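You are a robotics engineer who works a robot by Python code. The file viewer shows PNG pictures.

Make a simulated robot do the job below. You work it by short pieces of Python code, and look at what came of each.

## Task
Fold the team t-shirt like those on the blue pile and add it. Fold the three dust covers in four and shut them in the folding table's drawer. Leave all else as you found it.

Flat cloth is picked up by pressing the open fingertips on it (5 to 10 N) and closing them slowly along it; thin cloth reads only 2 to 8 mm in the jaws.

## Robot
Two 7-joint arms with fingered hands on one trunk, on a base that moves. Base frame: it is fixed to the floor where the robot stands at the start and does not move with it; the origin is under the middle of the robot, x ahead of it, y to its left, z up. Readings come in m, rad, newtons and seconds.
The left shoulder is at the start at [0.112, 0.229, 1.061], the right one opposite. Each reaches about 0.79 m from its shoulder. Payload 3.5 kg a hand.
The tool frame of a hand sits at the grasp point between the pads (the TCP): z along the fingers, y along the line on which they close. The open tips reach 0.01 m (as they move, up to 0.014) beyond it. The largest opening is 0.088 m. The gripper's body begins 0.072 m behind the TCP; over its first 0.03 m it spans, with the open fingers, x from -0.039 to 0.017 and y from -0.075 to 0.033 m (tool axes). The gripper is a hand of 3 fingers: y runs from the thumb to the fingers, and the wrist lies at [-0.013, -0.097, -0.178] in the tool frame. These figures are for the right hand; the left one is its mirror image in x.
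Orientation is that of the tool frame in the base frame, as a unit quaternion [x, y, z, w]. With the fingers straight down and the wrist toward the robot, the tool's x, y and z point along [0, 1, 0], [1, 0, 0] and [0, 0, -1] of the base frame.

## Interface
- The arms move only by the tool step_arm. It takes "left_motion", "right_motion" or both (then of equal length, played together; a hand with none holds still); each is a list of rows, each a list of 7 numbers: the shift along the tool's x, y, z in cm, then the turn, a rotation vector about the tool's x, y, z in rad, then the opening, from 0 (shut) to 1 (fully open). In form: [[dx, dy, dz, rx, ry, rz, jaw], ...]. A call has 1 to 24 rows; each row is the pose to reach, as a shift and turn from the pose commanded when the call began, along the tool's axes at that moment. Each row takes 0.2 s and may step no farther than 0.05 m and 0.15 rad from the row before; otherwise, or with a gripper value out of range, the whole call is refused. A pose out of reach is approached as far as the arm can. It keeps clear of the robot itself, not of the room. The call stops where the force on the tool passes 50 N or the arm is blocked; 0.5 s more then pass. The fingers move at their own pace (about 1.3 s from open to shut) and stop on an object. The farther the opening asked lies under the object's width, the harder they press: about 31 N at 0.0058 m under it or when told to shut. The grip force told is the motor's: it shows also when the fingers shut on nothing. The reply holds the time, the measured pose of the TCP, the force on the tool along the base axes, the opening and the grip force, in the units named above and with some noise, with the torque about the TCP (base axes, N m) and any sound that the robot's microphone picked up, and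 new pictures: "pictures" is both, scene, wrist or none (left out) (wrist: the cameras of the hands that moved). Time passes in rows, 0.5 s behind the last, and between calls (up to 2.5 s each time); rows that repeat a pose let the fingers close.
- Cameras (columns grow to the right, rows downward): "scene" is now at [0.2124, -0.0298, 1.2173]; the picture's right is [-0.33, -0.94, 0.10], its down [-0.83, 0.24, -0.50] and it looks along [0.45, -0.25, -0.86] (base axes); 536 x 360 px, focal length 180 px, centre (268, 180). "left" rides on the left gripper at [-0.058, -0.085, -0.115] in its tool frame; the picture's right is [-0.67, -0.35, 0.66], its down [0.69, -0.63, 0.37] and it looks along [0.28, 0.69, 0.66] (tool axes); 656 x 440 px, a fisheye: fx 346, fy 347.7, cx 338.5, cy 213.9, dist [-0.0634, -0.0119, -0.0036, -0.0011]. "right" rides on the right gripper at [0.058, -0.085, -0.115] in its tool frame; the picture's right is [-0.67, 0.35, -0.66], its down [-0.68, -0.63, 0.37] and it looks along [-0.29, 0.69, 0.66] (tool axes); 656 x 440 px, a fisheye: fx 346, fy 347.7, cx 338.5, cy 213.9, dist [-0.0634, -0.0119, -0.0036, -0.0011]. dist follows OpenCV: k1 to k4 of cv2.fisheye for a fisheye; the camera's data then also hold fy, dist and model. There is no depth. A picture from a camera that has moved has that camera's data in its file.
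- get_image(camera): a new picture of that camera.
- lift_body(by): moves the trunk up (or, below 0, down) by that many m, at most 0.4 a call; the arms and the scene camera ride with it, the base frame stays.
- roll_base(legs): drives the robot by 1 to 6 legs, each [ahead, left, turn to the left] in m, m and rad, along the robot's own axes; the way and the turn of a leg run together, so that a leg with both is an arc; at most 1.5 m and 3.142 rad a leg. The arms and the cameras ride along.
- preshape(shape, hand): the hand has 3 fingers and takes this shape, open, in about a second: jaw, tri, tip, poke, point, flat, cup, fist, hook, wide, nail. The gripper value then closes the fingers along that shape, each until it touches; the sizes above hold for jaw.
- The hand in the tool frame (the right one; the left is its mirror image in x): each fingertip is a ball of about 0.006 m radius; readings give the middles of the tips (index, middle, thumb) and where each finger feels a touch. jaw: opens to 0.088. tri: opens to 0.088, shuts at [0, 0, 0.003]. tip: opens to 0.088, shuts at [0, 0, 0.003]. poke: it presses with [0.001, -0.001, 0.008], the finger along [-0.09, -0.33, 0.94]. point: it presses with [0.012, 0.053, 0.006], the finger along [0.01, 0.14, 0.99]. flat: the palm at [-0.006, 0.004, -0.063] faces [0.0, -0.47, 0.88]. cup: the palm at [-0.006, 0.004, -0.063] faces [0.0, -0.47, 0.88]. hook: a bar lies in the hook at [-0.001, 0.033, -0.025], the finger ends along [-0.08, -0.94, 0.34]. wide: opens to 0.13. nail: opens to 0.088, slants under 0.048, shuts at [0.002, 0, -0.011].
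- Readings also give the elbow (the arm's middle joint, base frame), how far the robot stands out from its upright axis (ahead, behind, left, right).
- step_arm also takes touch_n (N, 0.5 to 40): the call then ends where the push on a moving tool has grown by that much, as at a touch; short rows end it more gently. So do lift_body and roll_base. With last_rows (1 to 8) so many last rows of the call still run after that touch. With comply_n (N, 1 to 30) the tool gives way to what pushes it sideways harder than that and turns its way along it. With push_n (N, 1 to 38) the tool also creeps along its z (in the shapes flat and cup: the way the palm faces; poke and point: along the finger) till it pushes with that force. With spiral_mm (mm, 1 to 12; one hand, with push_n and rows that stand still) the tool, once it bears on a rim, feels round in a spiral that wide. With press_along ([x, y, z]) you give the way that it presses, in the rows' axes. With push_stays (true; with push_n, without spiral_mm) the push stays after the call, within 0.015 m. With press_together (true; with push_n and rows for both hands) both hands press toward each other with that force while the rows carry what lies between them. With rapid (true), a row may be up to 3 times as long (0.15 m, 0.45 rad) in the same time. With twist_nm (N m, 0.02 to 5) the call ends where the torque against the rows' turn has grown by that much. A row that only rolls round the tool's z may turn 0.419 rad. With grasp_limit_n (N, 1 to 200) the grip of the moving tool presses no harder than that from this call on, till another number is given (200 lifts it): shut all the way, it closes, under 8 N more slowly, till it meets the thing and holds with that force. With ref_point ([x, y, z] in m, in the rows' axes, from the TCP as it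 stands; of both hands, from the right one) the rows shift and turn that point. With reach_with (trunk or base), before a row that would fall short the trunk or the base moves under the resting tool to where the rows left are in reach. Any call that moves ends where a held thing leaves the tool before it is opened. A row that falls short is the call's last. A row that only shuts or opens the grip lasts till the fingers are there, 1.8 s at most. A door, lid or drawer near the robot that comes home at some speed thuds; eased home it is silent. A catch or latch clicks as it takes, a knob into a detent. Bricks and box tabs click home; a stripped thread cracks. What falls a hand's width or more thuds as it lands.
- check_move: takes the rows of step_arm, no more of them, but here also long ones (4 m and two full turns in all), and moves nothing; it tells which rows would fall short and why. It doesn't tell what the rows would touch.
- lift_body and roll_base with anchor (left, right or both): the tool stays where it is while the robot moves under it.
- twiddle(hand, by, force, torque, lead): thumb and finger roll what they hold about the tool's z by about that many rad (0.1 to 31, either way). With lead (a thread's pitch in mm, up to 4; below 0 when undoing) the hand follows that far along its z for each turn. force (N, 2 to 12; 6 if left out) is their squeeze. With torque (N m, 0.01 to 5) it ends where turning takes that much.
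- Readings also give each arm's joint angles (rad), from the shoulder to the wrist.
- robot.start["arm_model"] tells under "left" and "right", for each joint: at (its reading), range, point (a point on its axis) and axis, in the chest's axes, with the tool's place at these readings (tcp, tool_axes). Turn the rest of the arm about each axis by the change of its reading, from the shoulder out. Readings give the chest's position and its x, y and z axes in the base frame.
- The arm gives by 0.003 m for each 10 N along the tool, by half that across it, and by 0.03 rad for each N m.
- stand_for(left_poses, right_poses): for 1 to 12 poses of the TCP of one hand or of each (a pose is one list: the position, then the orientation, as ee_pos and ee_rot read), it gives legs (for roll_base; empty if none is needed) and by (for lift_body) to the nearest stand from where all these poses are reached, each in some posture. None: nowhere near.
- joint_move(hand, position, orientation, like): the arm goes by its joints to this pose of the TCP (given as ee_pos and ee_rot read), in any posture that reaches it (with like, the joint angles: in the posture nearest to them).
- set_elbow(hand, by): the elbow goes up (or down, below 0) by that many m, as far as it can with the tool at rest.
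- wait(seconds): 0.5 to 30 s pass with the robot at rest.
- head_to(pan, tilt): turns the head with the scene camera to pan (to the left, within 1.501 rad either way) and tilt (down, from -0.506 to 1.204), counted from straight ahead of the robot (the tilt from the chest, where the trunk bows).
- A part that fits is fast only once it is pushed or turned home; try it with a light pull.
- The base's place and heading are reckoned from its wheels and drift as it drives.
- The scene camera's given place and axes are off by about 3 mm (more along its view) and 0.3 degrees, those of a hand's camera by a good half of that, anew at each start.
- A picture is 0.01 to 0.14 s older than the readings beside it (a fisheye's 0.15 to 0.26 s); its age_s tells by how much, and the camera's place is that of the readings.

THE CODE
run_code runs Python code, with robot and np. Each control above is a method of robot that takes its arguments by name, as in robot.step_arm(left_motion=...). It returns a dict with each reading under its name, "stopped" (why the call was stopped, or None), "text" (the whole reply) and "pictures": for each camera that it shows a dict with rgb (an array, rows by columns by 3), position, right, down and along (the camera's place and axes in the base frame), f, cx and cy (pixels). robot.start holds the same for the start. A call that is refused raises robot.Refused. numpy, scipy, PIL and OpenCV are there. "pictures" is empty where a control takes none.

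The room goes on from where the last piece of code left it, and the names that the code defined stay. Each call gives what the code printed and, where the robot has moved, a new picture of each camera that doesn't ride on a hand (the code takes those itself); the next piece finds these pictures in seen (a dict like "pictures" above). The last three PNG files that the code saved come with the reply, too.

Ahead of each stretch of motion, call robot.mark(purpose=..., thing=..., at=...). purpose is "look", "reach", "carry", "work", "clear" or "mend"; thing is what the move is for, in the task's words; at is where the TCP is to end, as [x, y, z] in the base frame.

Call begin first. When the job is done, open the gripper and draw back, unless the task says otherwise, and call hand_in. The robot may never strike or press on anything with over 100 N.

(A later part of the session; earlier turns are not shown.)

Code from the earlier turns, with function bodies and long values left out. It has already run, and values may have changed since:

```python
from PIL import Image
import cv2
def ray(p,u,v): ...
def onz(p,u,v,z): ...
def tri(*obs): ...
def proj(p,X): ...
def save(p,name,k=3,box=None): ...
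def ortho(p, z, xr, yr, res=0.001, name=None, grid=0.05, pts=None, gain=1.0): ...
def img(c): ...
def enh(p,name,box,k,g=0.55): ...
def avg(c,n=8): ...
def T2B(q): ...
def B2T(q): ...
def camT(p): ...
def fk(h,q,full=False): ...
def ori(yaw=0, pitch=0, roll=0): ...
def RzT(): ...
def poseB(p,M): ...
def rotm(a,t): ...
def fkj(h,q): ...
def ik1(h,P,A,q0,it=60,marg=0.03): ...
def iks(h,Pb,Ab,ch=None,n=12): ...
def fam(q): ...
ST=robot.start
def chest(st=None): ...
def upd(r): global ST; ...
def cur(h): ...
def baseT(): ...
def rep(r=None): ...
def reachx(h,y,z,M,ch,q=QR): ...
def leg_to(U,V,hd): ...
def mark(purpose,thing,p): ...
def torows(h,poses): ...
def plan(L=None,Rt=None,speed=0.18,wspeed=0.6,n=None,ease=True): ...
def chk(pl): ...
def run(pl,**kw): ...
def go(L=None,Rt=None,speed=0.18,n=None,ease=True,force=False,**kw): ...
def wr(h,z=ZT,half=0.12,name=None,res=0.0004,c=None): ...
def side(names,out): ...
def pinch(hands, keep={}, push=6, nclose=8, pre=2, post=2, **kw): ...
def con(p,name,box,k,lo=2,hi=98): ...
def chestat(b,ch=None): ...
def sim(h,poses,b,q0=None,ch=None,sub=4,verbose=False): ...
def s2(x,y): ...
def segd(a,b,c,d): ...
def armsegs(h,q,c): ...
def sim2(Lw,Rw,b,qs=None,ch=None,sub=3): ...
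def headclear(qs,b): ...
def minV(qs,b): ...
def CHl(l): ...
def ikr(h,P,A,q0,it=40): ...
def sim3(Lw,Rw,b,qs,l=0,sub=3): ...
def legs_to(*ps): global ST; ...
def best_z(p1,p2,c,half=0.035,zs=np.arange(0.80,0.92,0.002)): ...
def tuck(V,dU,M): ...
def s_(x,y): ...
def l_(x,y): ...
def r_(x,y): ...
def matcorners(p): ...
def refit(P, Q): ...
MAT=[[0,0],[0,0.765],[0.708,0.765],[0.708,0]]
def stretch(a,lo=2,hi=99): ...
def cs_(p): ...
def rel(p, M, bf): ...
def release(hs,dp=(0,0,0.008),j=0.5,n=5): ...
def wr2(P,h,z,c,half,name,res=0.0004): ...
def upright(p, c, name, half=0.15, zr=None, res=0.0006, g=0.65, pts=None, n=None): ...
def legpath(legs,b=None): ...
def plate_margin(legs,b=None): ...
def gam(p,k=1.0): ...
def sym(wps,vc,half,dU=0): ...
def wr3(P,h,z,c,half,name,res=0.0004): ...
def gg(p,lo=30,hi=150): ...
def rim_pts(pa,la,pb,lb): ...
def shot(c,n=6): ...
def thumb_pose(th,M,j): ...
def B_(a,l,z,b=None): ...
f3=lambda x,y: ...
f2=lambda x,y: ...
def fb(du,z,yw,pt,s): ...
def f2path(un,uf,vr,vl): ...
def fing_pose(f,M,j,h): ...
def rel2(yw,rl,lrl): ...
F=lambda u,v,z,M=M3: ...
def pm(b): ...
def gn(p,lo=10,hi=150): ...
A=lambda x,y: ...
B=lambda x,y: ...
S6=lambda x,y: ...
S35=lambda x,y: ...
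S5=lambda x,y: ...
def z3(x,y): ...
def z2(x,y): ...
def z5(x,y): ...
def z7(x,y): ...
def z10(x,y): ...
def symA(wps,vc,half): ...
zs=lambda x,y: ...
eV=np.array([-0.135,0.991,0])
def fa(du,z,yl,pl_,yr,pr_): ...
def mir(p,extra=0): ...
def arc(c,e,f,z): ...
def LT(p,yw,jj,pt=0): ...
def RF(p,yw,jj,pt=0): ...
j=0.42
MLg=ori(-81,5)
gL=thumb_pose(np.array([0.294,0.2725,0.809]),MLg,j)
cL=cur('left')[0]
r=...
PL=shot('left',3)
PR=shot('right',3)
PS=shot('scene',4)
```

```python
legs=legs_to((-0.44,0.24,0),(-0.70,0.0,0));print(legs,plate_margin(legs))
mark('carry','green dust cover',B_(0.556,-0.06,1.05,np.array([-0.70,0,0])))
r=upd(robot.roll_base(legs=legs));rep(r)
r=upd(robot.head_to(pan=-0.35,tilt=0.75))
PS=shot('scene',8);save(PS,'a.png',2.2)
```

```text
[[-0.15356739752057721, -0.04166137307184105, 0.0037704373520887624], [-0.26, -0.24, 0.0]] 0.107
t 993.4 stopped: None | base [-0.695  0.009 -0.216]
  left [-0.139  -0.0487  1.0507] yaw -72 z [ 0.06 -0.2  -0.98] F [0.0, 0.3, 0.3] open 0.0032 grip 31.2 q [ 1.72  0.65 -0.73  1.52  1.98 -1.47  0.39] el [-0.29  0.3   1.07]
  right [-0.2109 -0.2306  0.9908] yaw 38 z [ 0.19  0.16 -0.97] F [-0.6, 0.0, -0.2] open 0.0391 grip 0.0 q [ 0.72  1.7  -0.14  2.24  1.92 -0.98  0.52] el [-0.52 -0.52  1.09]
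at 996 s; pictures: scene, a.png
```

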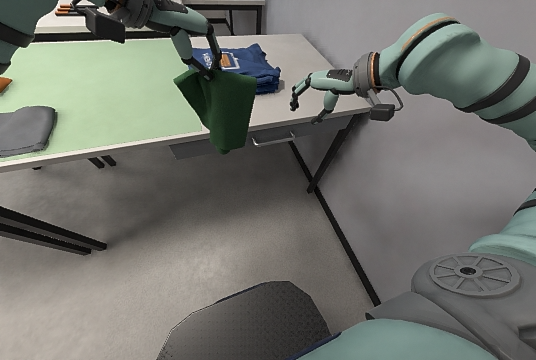

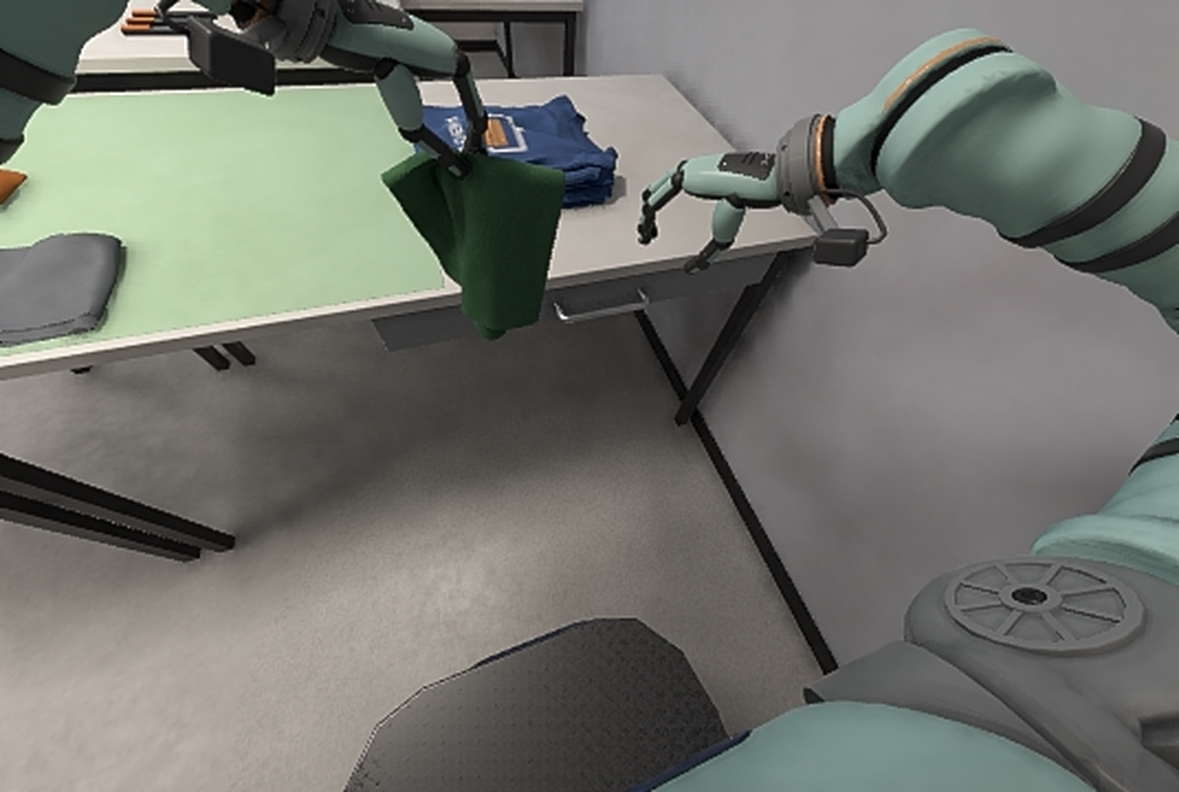

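```python
PS=shot('scene',14);PR=shot('right',4);PL=shot('left',4)
ortho(PS,0.801,(-0.08,0.75),(-0.72,0.5),res=0.0011,name='a.png');
def vplane(P,U,Vr,zr,res,name,g=0.6):
    zs=np.arange(zr[1],zr[0],-res);vs=np.arange(Vr[1],Vr[0],-res);Z,V=np.meshgrid(zs,vs,indexing='ij')
    u,v=proj(P,np.stack([np.full_like(Z,U),V,Z],-1));im=cv2.remap(P['rgb'],u.astype(np.float32),v.astype(np.float32),cv2.INTER_CUBIC)
    im=((im/255.)**g*255).astype(np.uint8)
    for z in np.arange(np.ceil(zr[0]/0.02)*0.02,zr[1],0.02):
        r_=int((zr[1]-z)/res);cv2.line(im,(0,r_),(50,r_),(255,255,0),1);cv2.putText(im,f'{z:.2f}',(2,r_-2),0,0.42,(255,0,0),1,cv2.LINE_AA)
    for x in np.arange(np.ceil(Vr[0]/0.05)*0.05,Vr[1],0.05):
        c_=int((Vr[1]-x)/res);cv2.line(im,(c_,0),(c_,20),(255,255,0),1);cv2.putText(im,f'{x:.2f}',(c_-15,32),0,0.42,(255,0,0),1,cv2.LINE_AA)
    Image.fromarray(im).save(name)
vplane(PS,0.0,(-0.72,0.2),(0.6,0.86),0.0008,'b.png');save(PR,'c.png',1.6)
```

```text
at 996 s; pictures: a.png, b.png, c.png
```

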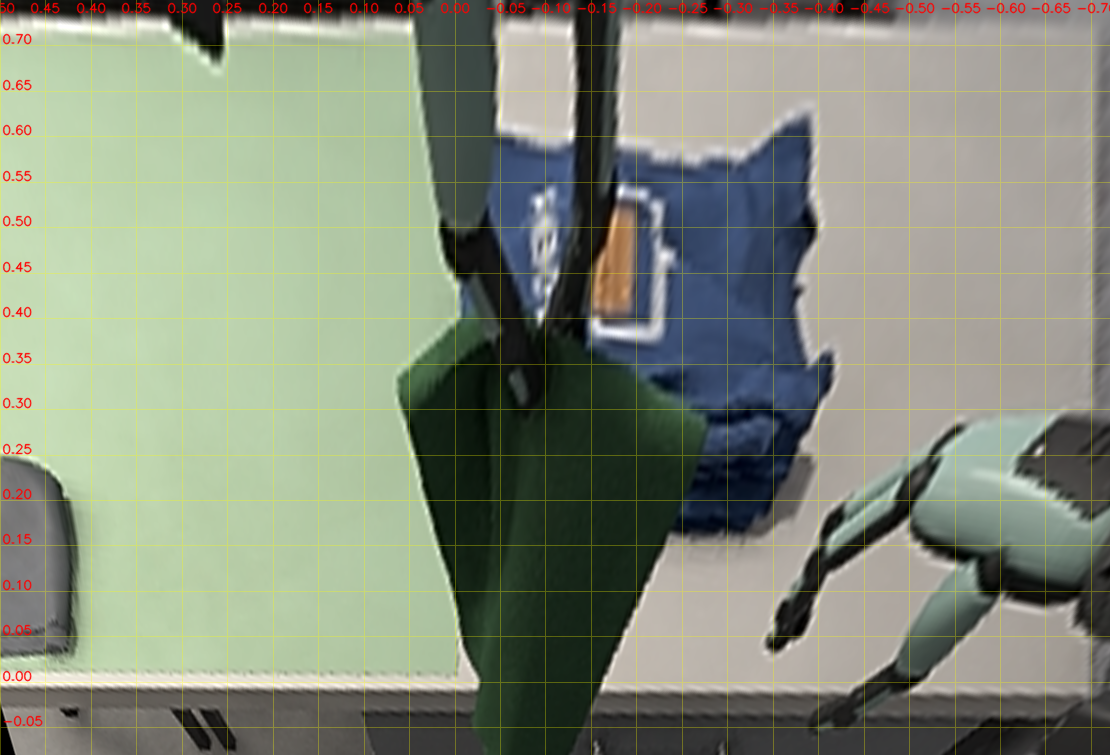

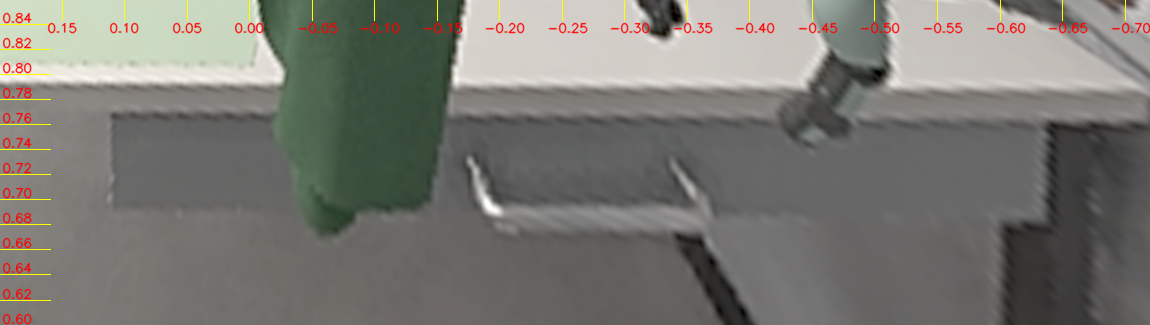

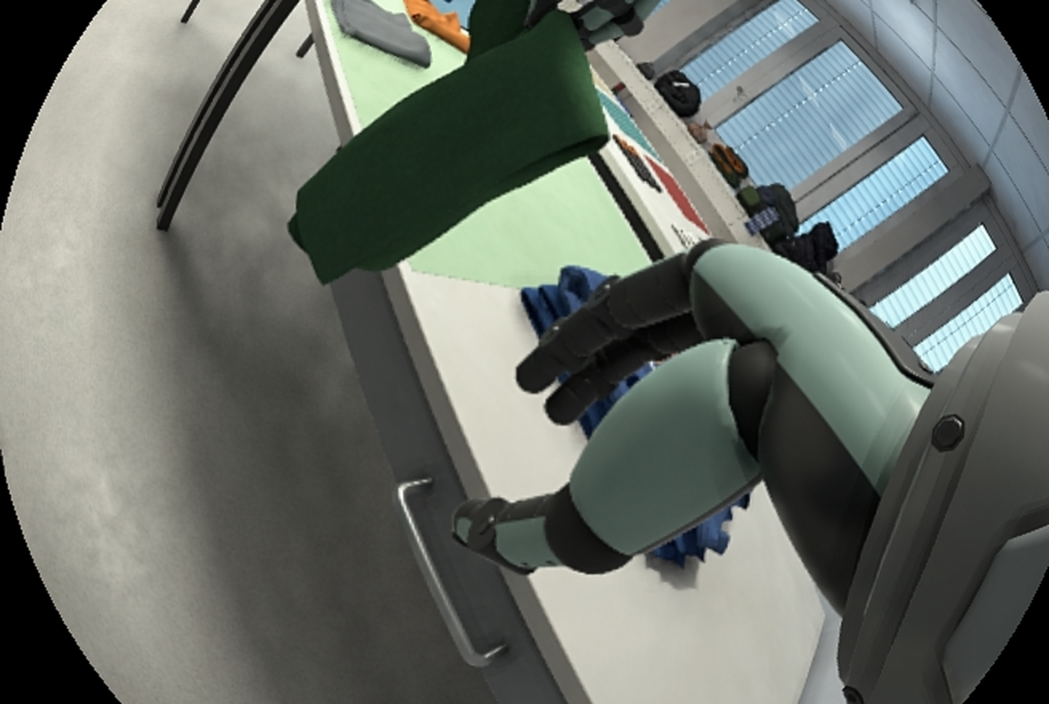

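```python
save(PS,'a.png',10,(235,115,315,160));save(PR,'b.png',6,(225,280,345,430))
```

```text
at 996 s; pictures: a.png, b.png
```

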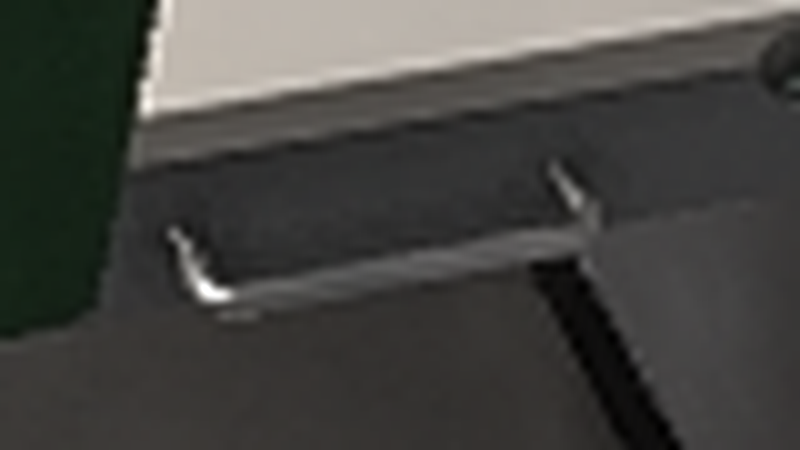

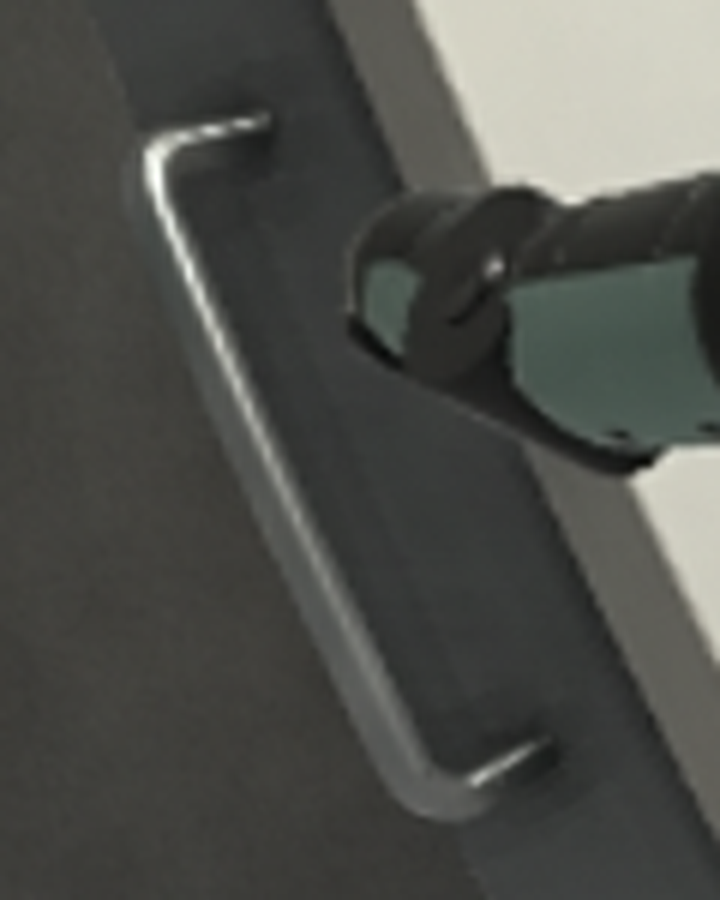

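```python
zs=lambda x,y:(235+x/10,115+y/10);zr=lambda x,y:(225+x/6,280+y/6)
print('Lfoot',tri((PS,*zs(170,232)),(PR,*zr(270,128))));print('Rfoot',tri((PS,*zs(548,165)),(PR,*zr(553,750))))
print('Lbend',tri((PS,*zs(215,305)),(PR,*zr(150,160))));print('Rbend',tri((PS,*zs(588,235)),(PR,*zr(432,800))))
print('table edge',np.round(onz(PR,*zr(450,90),0.801),3),np.round(onz(PR,*zr(680,590),0.801),3),np.round(onz(PS,*zs(450,68),0.801),3))
print('matcorner',np.round(onz(PR,410/1.6,270/1.6,0.801),3))
print(ST['trunk travel left (down, up)'],ST['chest position'])
```

```text
Lfoot (array([ 0.0077, -0.1781,  0.7238]), [0.0016, 0.0016])
Rfoot (array([ 0.0127, -0.3457,  0.7164]), [0.0012, 0.0012])
Lbend (array([-0.0399, -0.181 ,  0.7323]), [0.0025, 0.0025])
Rbend (array([-0.0401, -0.3377,  0.7291]), [0.0015, 0.0015])
table edge [-0.012 -0.195  0.801] [-0.013 -0.31   0.801] [-0.015 -0.277  0.801]
matcorner [ 0.005 -0.003  0.801]
[-0.137, 0.318] [-0.1164, 0.0954, 1.051]
at 996 s; pictures: none, as the robot has not moved
```

```python
MH=ori(0,60);H=np.array([-0.040,-0.27,0.728])+MH[:,2]*0.006
pre=H-MH[:,2]*0.06
Rw=[([-0.20,-0.26,0.89],ori(22,32),0.45),([-0.15,-0.27,0.79],ori(6,54),0.45),(pre,MH,0.45)]
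full=Rw+[(H,MH,0.45),(H+[-0.14,0,0],MH,0),(H+[-0.27,0,0],MH,0)]
q0={h:np.array(ST[h+'_joint angles']) for h in('left','right')};b=baseT()
for k in (3,4,5,6):
    s,qq=sim3([cur('left')]*(k+1),[cur('right')]+[w[:2] for w in full[:k]],b,q0,0.003);print(k,s,np.round(qq['right'],2))
print(robot.check_move(right_motion=torows('right',[(np.array(w[0],float),w[1],w[2]) for w in full]))['text'])
```

```text
3 {'err': 0.0, 'clear': 0.146, 'el': 0.87, 'head': 0.227, 'minV': -0.59} [ 0.6   1.02 -0.88  1.79 -0.8  -1.09  2.38]
4 {'err': 0.0, 'clear': 0.146, 'el': 0.86, 'head': 0.227, 'minV': -0.59} [ 0.73  0.89 -0.93  1.49 -0.91 -1.    2.5 ]
5 {'err': 0.0, 'clear': 0.146, 'el': 0.86, 'head': 0.227, 'minV': -0.59} [ 0.4   1.07 -0.92  1.95 -0.9  -1.27  2.48]
6 {'err': 0.0, 'clear': 0.146, 'el': 0.86, 'head': 0.227, 'minV': -0.59} [ 0.1   1.16 -1.    2.19 -1.04 -1.53  2.58]
every row is in reach
right fingertips at the last pose, as now bent (base frame): [[0.157, -0.254, 0.746], [0.153, -0.268, 0.746], [0.13, -0.253, 0.702]]
at 996 s; pictures: scene
```

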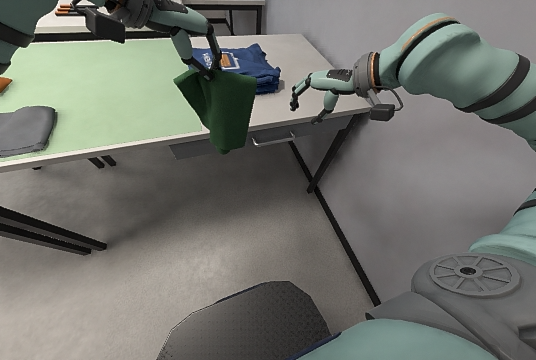

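```python
MH=ori(0,56);H=np.array([-0.040,-0.265,0.728])+MH[:,2]*0.006
pre=H-MH[:,2]*0.06
Rw=[([-0.20,-0.255,0.89],ori(22,32),0.45),([-0.15,-0.265,0.80],ori(6,51),0.45),(pre,MH,0.45)]
mark('reach','drawer',H)
r=go(None,Rw,speed=0.18);rep(r)
PR2=shot('right',4);PS=shot('scene',4);save(PR2,'a.png',1.8)
for V in (-0.18,-0.26,-0.34):
    print(np.round(np.array(proj(PR2,[-0.040,V,0.728]))*1.8))
```

```text
t 998.3 stopped: None | base [-0.695  0.009 -0.216]
  left [-0.1375 -0.0485  1.051 ] yaw -72 z [ 0.06 -0.2  -0.98] F [-0.1, -0.5, 0.0] open 0.0032 grip 31.4 q [ 1.72  0.65 -0.73  1.52  1.98 -1.48  0.39] el [-0.28  0.31  1.07]
  right [-0.084  -0.2642  0.7579] yaw 1 z [ 0.83 -0.   -0.56] F [-0.4, -0.3, -1.1] open 0.039 grip 0.1 q [ 0.26  0.25  0.02  1.81 -0.26 -0.22  0.6 ] el [-0.57 -0.3   0.75]
  >> right joints allow a turn about the tool's z of: [0.349, -2.618]
[279. 350.]
[466. 531.]
[634. 663.]
at 999 s; pictures: scene, a.png
```

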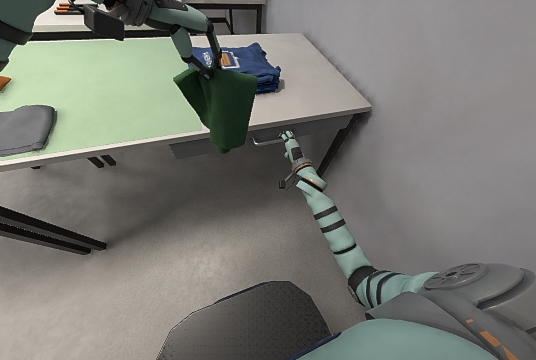

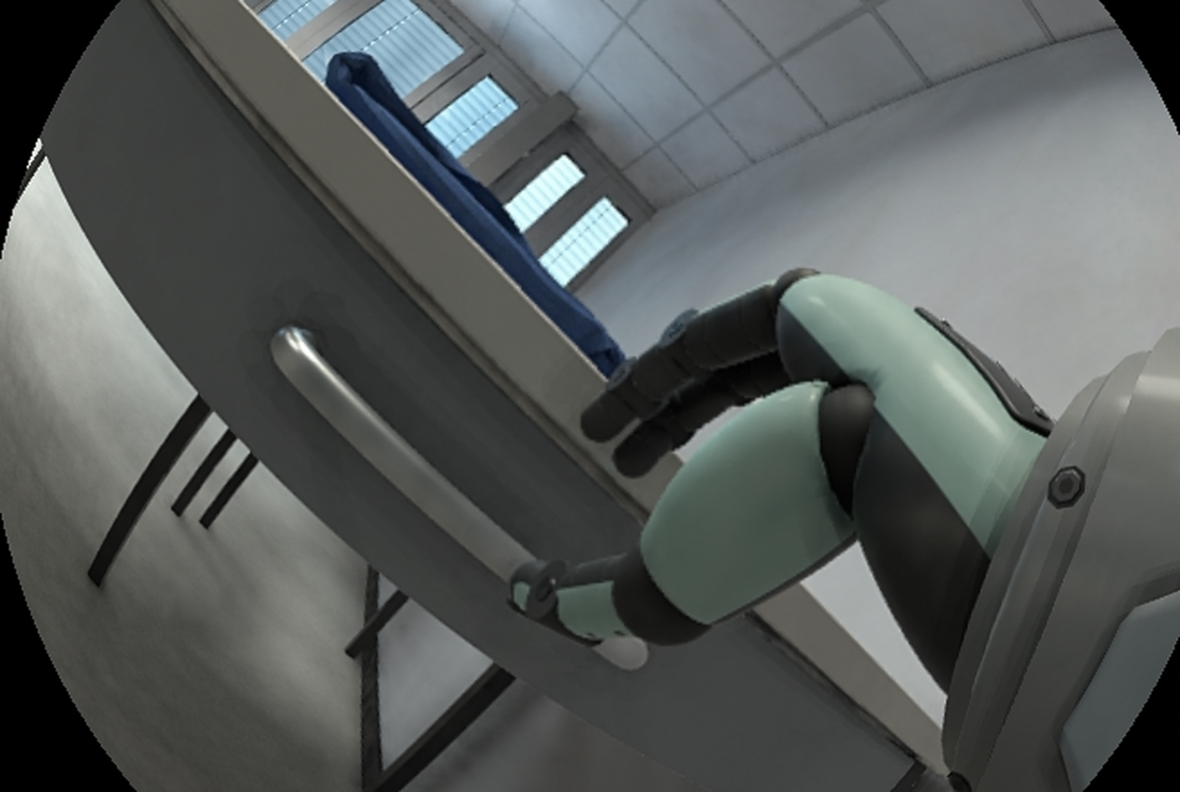

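```python
H=np.array([-0.040,-0.265,0.730])+MH[:,2]*0.005
r=go(None,[(H,MH,0.42)],speed=0.08);rep(r)
r=run({'right':[(H,MH,0.2),(H,MH,0.0),(H,MH,0.0)]});rep(r);print(ST['right_fingertips'],r['text'][-300:])
PR=shot('right',2);save(PR,'a.png',1.5)
```

```text
t 1000.8 stopped: None | base [-0.695  0.009 -0.216]
  left [-0.1373 -0.0484  1.0509] yaw -72 z [ 0.06 -0.2  -0.98] F [0.1, 0.5, -0.6] open 0.0032 grip 31.2 q [ 1.72  0.65 -0.73  1.52  1.98 -1.48  0.39] el [-0.28  0.31  1.07]
  right [-0.0376 -0.2674  0.7268] yaw -0 z [ 0.83  0.   -0.56] F [-0.2, -0.3, -0.3] open 0.0381 grip 0.0 q [ 0.4   0.2   0.08  1.54 -0.34 -0.06  0.54] el [-0.53 -0.28  0.75]
  >> right joints allow a turn about the tool's z of: [0.349, -4.712]
t 1003.1 stopped: None | base [-0.695  0.009 -0.216]
  left [-0.1359 -0.0485  1.0514] yaw -72 z [ 0.06 -0.2  -0.98] F [0.0, -0.3, -0.2] open 0.0032 grip 31.3 q [ 1.72  0.65 -0.73  1.53  1.98 -1.48  0.4 ] el [-0.28  0.31  1.07]
  right [-0.0331 -0.2644  0.7236] yaw -0 z [ 0.83 -0.   -0.56] F [2.5, -1.1, -4.6] open 0.0018 grip 31.5 q [ 0.41  0.17  0.1   1.52 -0.36 -0.04  0.52] el [-0.53 -0.27  0.75]
  >> right_touch: [[0.0048, 0.0025, -0.0047], [-0.0066, 0.0005, -0.0036], [0.0014, -0.0046, -0.0056]]
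  >> right joints allow a turn about the tool's z of: [0.349, -4.887]
[[0.0053, 0.0008, 0.0005], [-0.0092, -0.0011, 0.001], [0.0009, -0.0056, 0.0001]] 7]
trunk travel left (down, up): [-0.137, 0.318]
robot x, y, heading: [-0.1702, 0.11, -0.249]
stands out: [0.672, 0.265, 0.369, 0.34]
chest position: [-0.1139, 0.0951, 1.0512]
chest axes: [[0.9333, -0.2357, -0.2709], [0.2451, 0.9695, 0.0011], [0.2624, -0.0675, 0.9626]]
head pan, tilt: [-0.349, 0.75]
at 1004 s; pictures: scene, a.png
```

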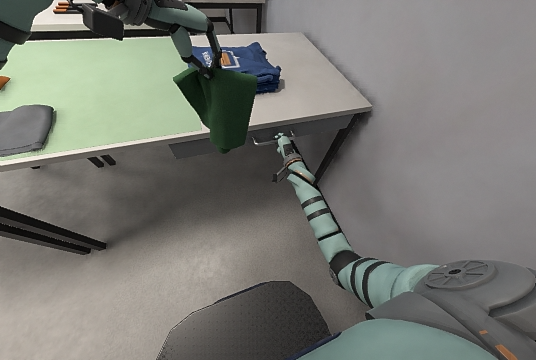

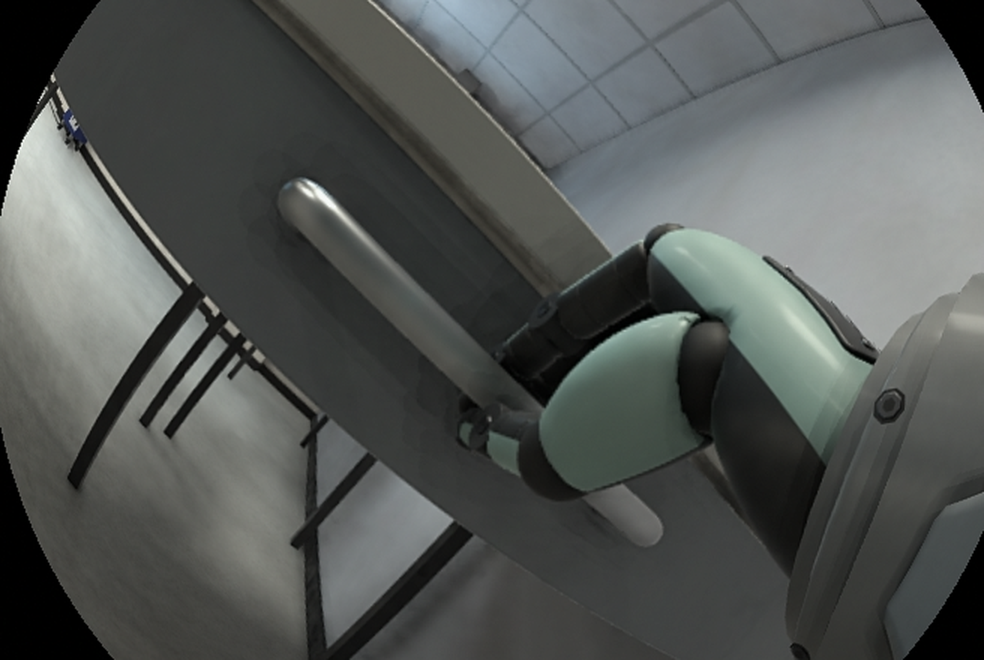

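```python
p0,M0=cur('right')
tgt=p0+np.array([-0.20,0,0.002])
mark('work','drawer',tgt)
pl=plan(None,[(tgt,M0,0)],speed=0.08);print(chk(pl))
r=run(pl,comply_n=12);rep(r);print(r['text'][:600])
PS=shot('scene',6);save(PS,'a.png',2.2)
```

```text
every row is in reach
t 1007.1 stopped: None | base [-0.695  0.009 -0.216]
  left [-0.136  -0.048   1.0512] yaw -72 z [ 0.06 -0.2  -0.98] F [-1.0, 0.1, -0.2] open 0.0032 grip 30.4 q [ 1.72  0.65 -0.73  1.52  1.98 -1.48  0.39] el [-0.28  0.31  1.07]
  right [-0.2332 -0.2612  0.7237] yaw -0 z [ 0.83 -0.01 -0.55] F [4.9, 5.9, -10.5] open 0.0 grip 30.9 q [-0.22  0.1   0.01  2.09 -0.36  0.04  0.47] el [-0.73 -0.26  0.77]
  >> right_touch: [[0.0059, 0.0055, -0.0099], [-0.0086, 0.0008, -0.0048], [0.0009, -0.0063, -0.0066]]
  >> right joints allow a turn about the tool's z of: [0.349, -1.745]
clock: 1007.1
left_ee_pos: [0.3585, -0.0812, 1.0512]
left_ee_rot: [0.994, 0.034, 0.001, 0.103]
left_force: [-1.0, 0.1, -0.2]
left_torque: [0.01, -0.02, -0.02]
left_opening: 0.0032
left_gripper_force: 30.4
left_shape: jaw
left_fingertips: [[-0.0059, 0.0099, 0.0033], [0.0068, 0.006, 0.0032], [-0.0058, -0.001, 0.0003]]
left_joint angles: [1.723, 0.651, -0.73, 1.525, 1.979, -1.475, 0.394]
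left_elbow: [0.3024, 0.2971, 1.0688]
right_ee_pos: [0.2124, -0.2644, 0.7237]
right_ee_rot: [0.697, 0.54, 0.289, 0.373]
right_force: [4.9, 5.9, -10.5]
right_torque: [-0.03, -0.11, -0.02]
right_opening: 0.0
right_g
at 1007 s; pictures: scene, a.png
```

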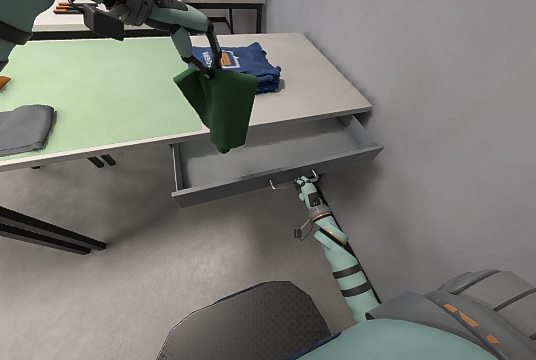

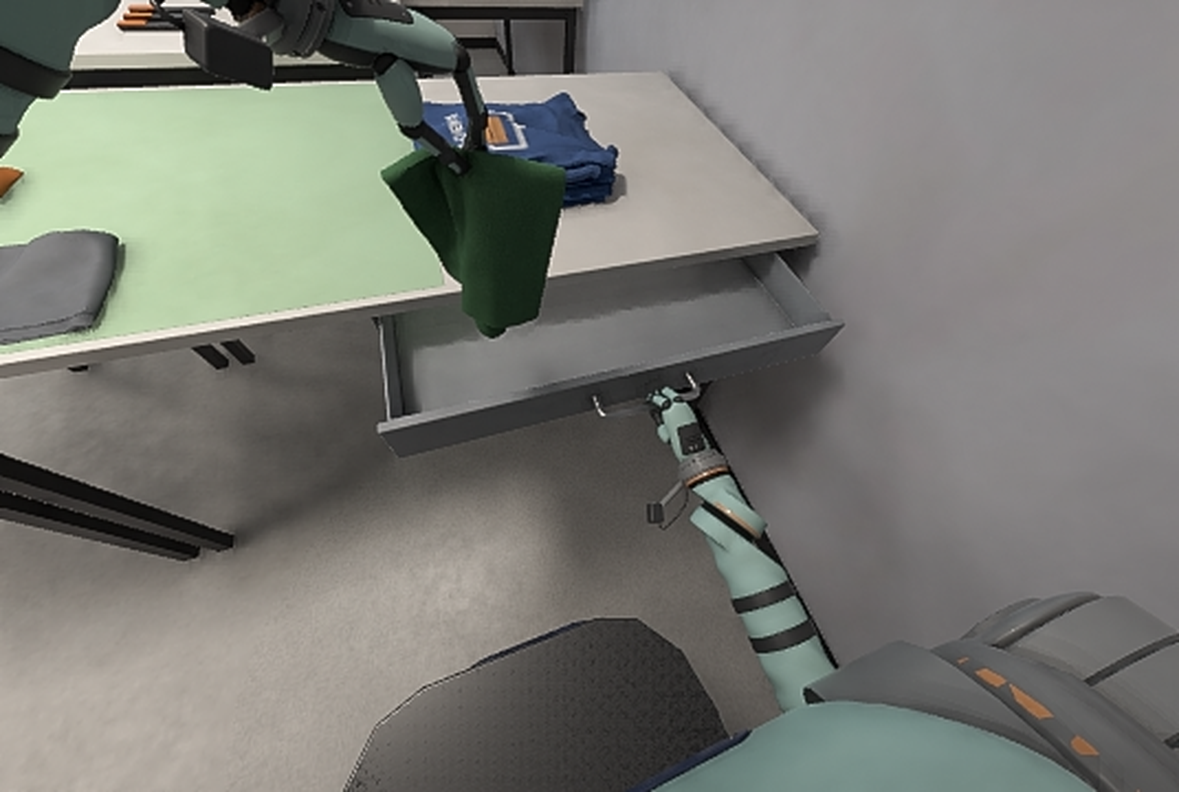

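```python
p0,M0=cur('right')
tgt=p0+np.array([-0.11,0.003,-0.002])
mark('work','drawer',tgt)
pl=plan(None,[(tgt,M0,0)],speed=0.06,ease=False);print(chk(pl))
r=run(pl,touch_n=10);rep(r)
PS=shot('scene',10);save(PS,'a.png',2.2);ortho(PS,0.768,(-0.40,0.05),(-0.72,0.2),res=0.0008,name='b.png',gain=1.5);
```

```text
every row is in reach
t 1012.3 stopped: None | base [-0.695  0.009 -0.216]
  left [-0.1363 -0.0481  1.0513] yaw -72 z [ 0.06 -0.2  -0.98] F [0.4, 0.0, -0.1] open 0.0032 grip 30.8 q [ 1.72  0.65 -0.73  1.52  1.98 -1.48  0.39] el [-0.28  0.31  1.07]
  right [-0.3427 -0.2601  0.7238] yaw -0 z [ 0.83 -0.01 -0.55] F [3.5, 0.8, -5.3] open 0.0 grip 31.0 q [-0.6   0.05 -0.02  2.22 -0.41  0.32  0.36] el [-0.82 -0.23  0.83]
  >> right_touch: [[0.0055, 0.0057, -0.0113], [-0.007, -0.0007, -0.0036], [0.0006, -0.0047, -0.0056]]
  >> right joints allow a turn about the tool's z of: [0.175, -2.094]
at 1013 s; pictures: scene, a.png, b.png
```

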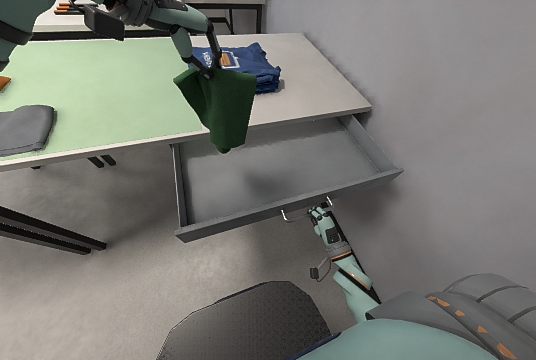

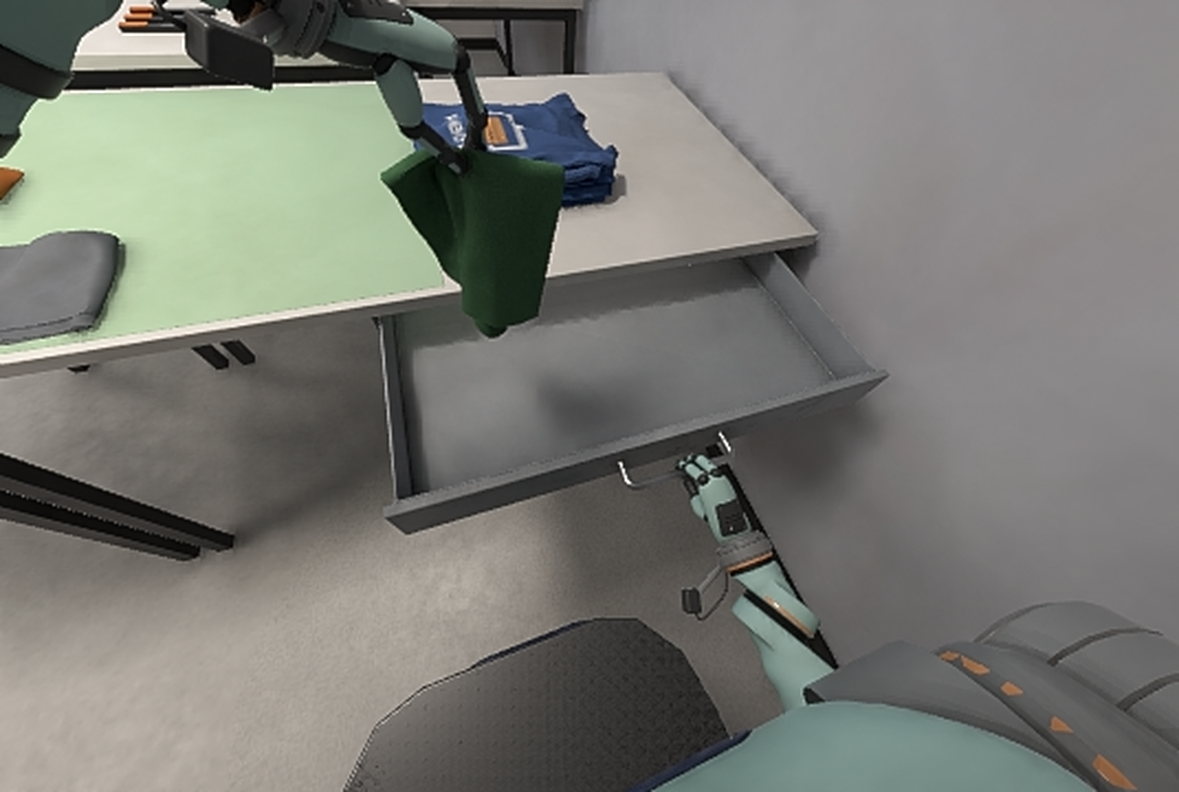

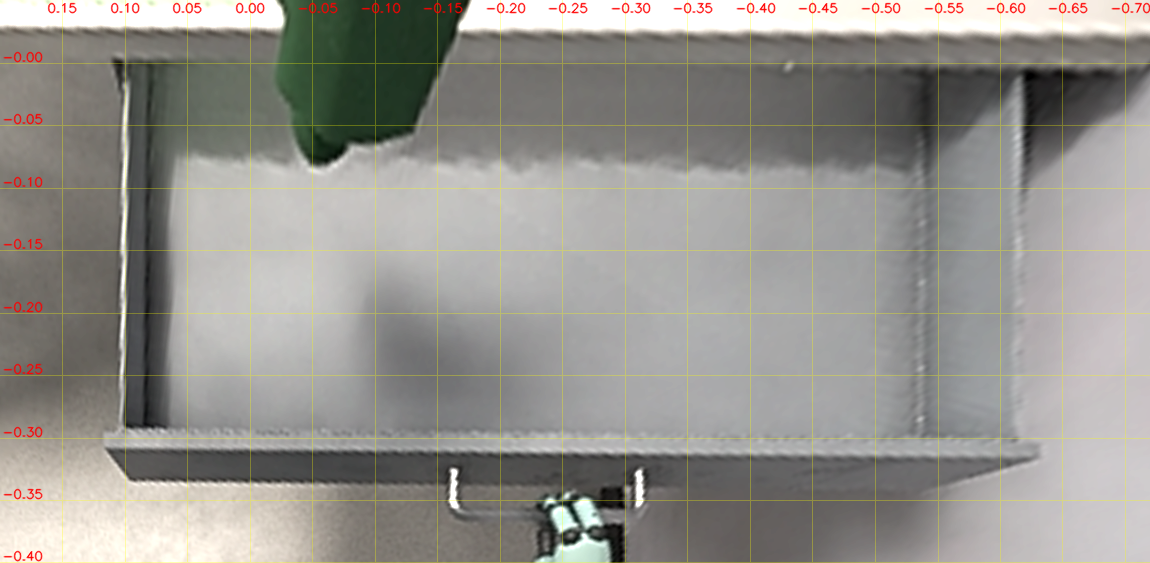

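```python
PL=shot('left',6);PS=shot('scene',12)
save(gn(PS,3,110),'a.png',8,(160,50,280,165));save(gn(PL,3,130),'b.png',1.8)
wr3(dict(PL),'left',0.70,(-0.15,-0.25),0.4,'c.png',res=0.0009)
print(PS['position'],PL['position'])
```

```text
[-0.4863 -0.0207  1.2333] [-0.2251  0.0342  1.1452]
at 1013 s; pictures: a.png, b.png, c.png
```

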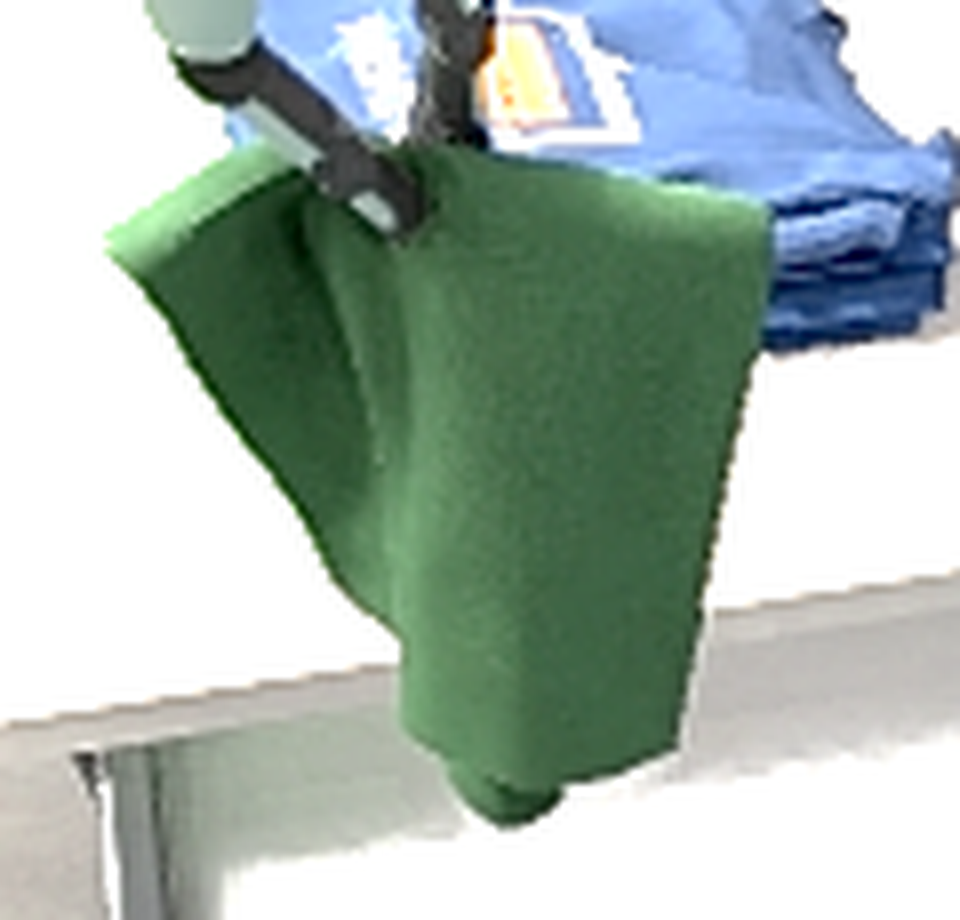

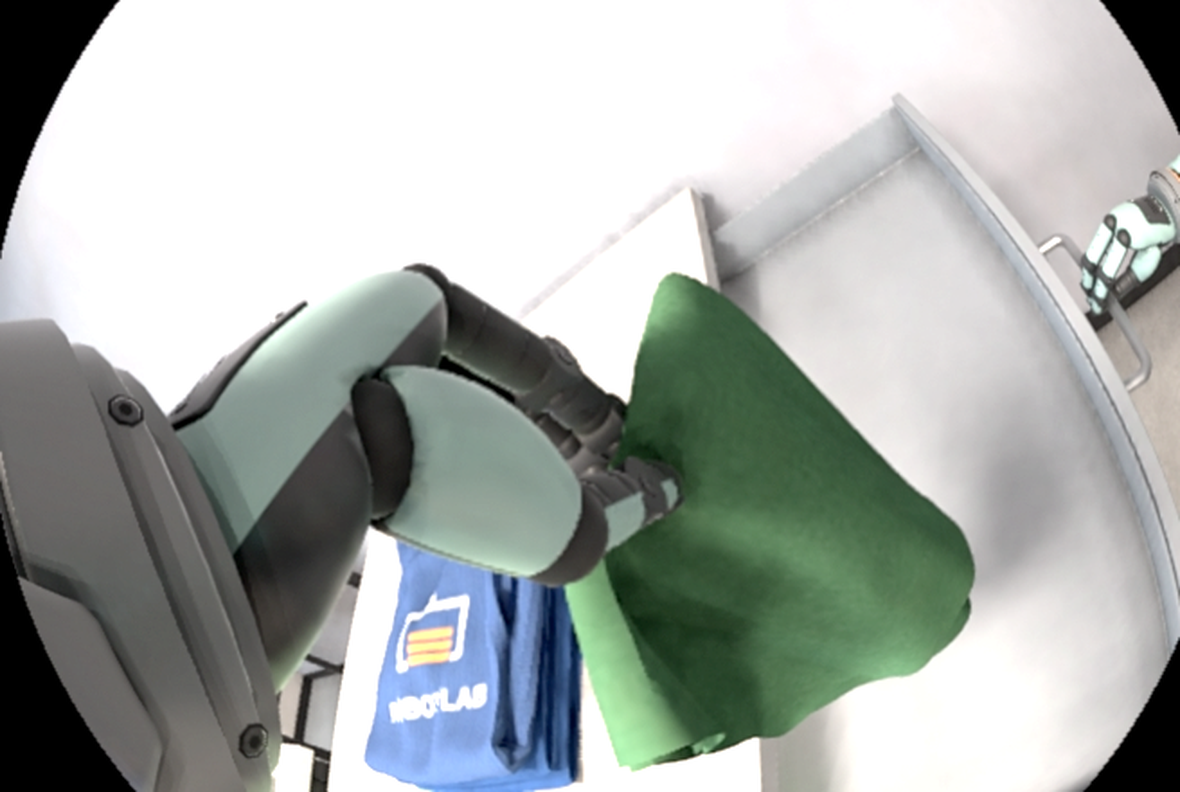

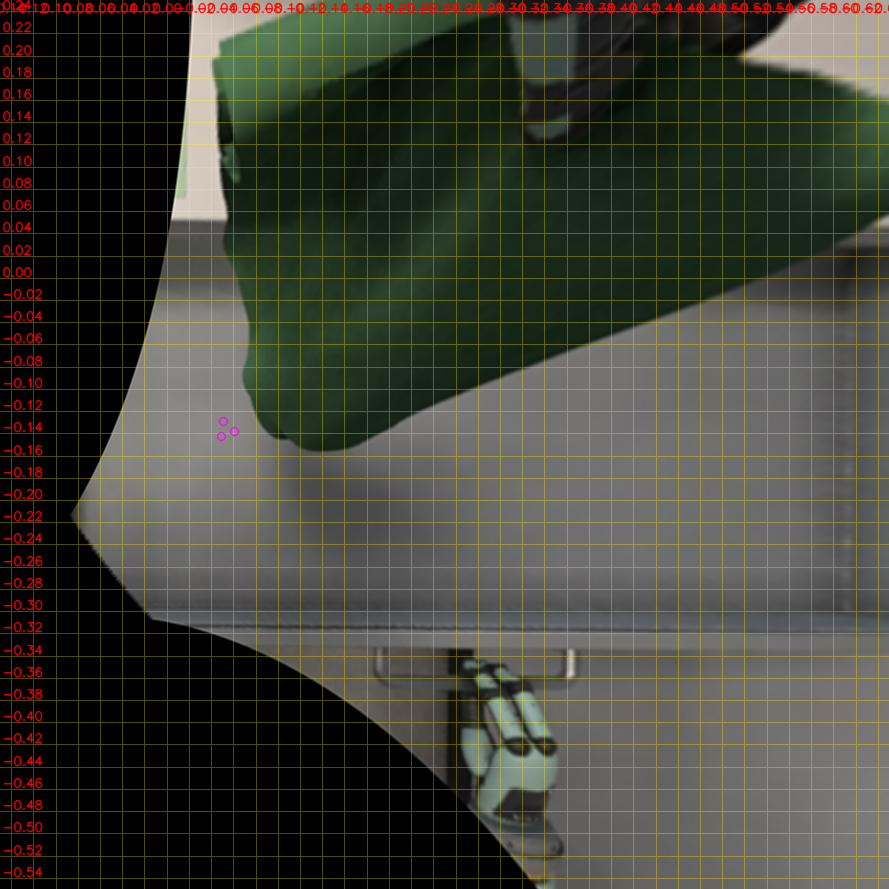

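```python
zs=lambda x,y:(160+x/8,50+y/8);zl=lambda x,y:(x/1.8,y/1.8)
print('far top',tri((PS,*zs(106,242)),(PL,*zl(620,766))));print('near top',tri((PS,*zs(765,200)),(PL,*zl(668,275))))
print('bottom',tri((PS,*zs(512,828)),(PL,*zl(968,610))));print('bottomL',tri((PS,*zs(405,722)),(PL,*zl(905,678))))
print('floor corner',tri((PS,834/2.2,378/2.2),(PL,*zl(920,148))))
print('floor line',np.round(rim_pts(PS,[(x/2.2,y/2.2) for x,y in [(775,304),(800,336),(825,367)]],PL,[zl(725,280),zl(820,218),zl(920,148)]),3))
print('front top right',tri((PS,888/2.2,375/2.2),(PL,*zl(898,95))))
print(cur('left'))
```

```text
far top (array([-0.121 ,  0.0155,  1.0376]), [0.0013, 0.0013])
near top (array([-0.15  , -0.1322,  1.0472]), [0.001, 0.001])
bottom (array([-0.1743, -0.0466,  0.8727]), [0.0003, 0.0003])
bottomL (array([-0.1455, -0.022 ,  0.8972]), [0.0003, 0.0003])
floor corner (array([-0.2914, -0.5527,  0.7453]), [0.0057, 0.0057])
floor line [[-0.083 -0.609  0.701]
 [-0.166 -0.615  0.695]
 [-0.242 -0.615  0.695]]
front top right (array([-0.3168, -0.6304,  0.7659]), [0.0003, 0.0003])
(array([-0.1363, -0.0481,  1.0513]), array([[ 0.9514,  0.3024,  0.0584],
       [ 0.308 , -0.9309, -0.1964],
       [-0.005 ,  0.2049, -0.9788]]))
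at 1013 s; pictures: none, as the robot has not moved
```

```python
mark('work','drawer',cur('right')[0]+[-0.09,0,0])
r=upd(robot.roll_base(legs=[[-0.09,0,0]],touch_n=10));rep(r);print(r['text'][:200])
PS=shot('scene',6);save(PS,'a.png',2.2)
```

```text
t 1016.1 stopped: stopped in leg 1: the force on the tool changed by as much as was asked; the commanded pose now lies on the row's line, as far along as the tool got | base [-0.74   0.006 -0.101]
  left [-0.1854 -0.0493  1.0517] yaw -72 z [ 0.06 -0.2  -0.98] F [0.1, 0.4, -0.4] open 0.0032 grip 31.1 q [ 1.72  0.65 -0.73  1.52  1.98 -1.48  0.39] el [-0.33  0.3   1.07]
  right [-0.3884 -0.2596  0.721 ] yaw -1 z [ 0.83 -0.01 -0.55] F [3.5, -2.3, -0.4] open 0.0 grip 30.9 q [-0.58  0.04 -0.02  2.2  -0.41  0.33  0.35] el [-0.87 -0.23  0.82]
  >> right_touch: [[0.0073, 0.006, -0.0132], [-0.0097, 0.0052, -0.0118], [0.0005, -0.0031, -0.0047]]
  >> stopped in leg 1: the force on the tool changed by as much as was asked; the commanded pose now lies on the row's line, as far along as the tool got
clock: 1016.1
left_ee_pos: [0.3103, -0.0705, 1.0517]
left_ee_rot: [0.994, 0.035, 0.001, 0.103]
left_force: [0.1, 0.4, -0.4]
left_torque: [0.03, 0.01, 0.01]
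left_opening: 0.0032
left_gripper_force: 31.
at 1018 s; pictures: scene, a.png
```

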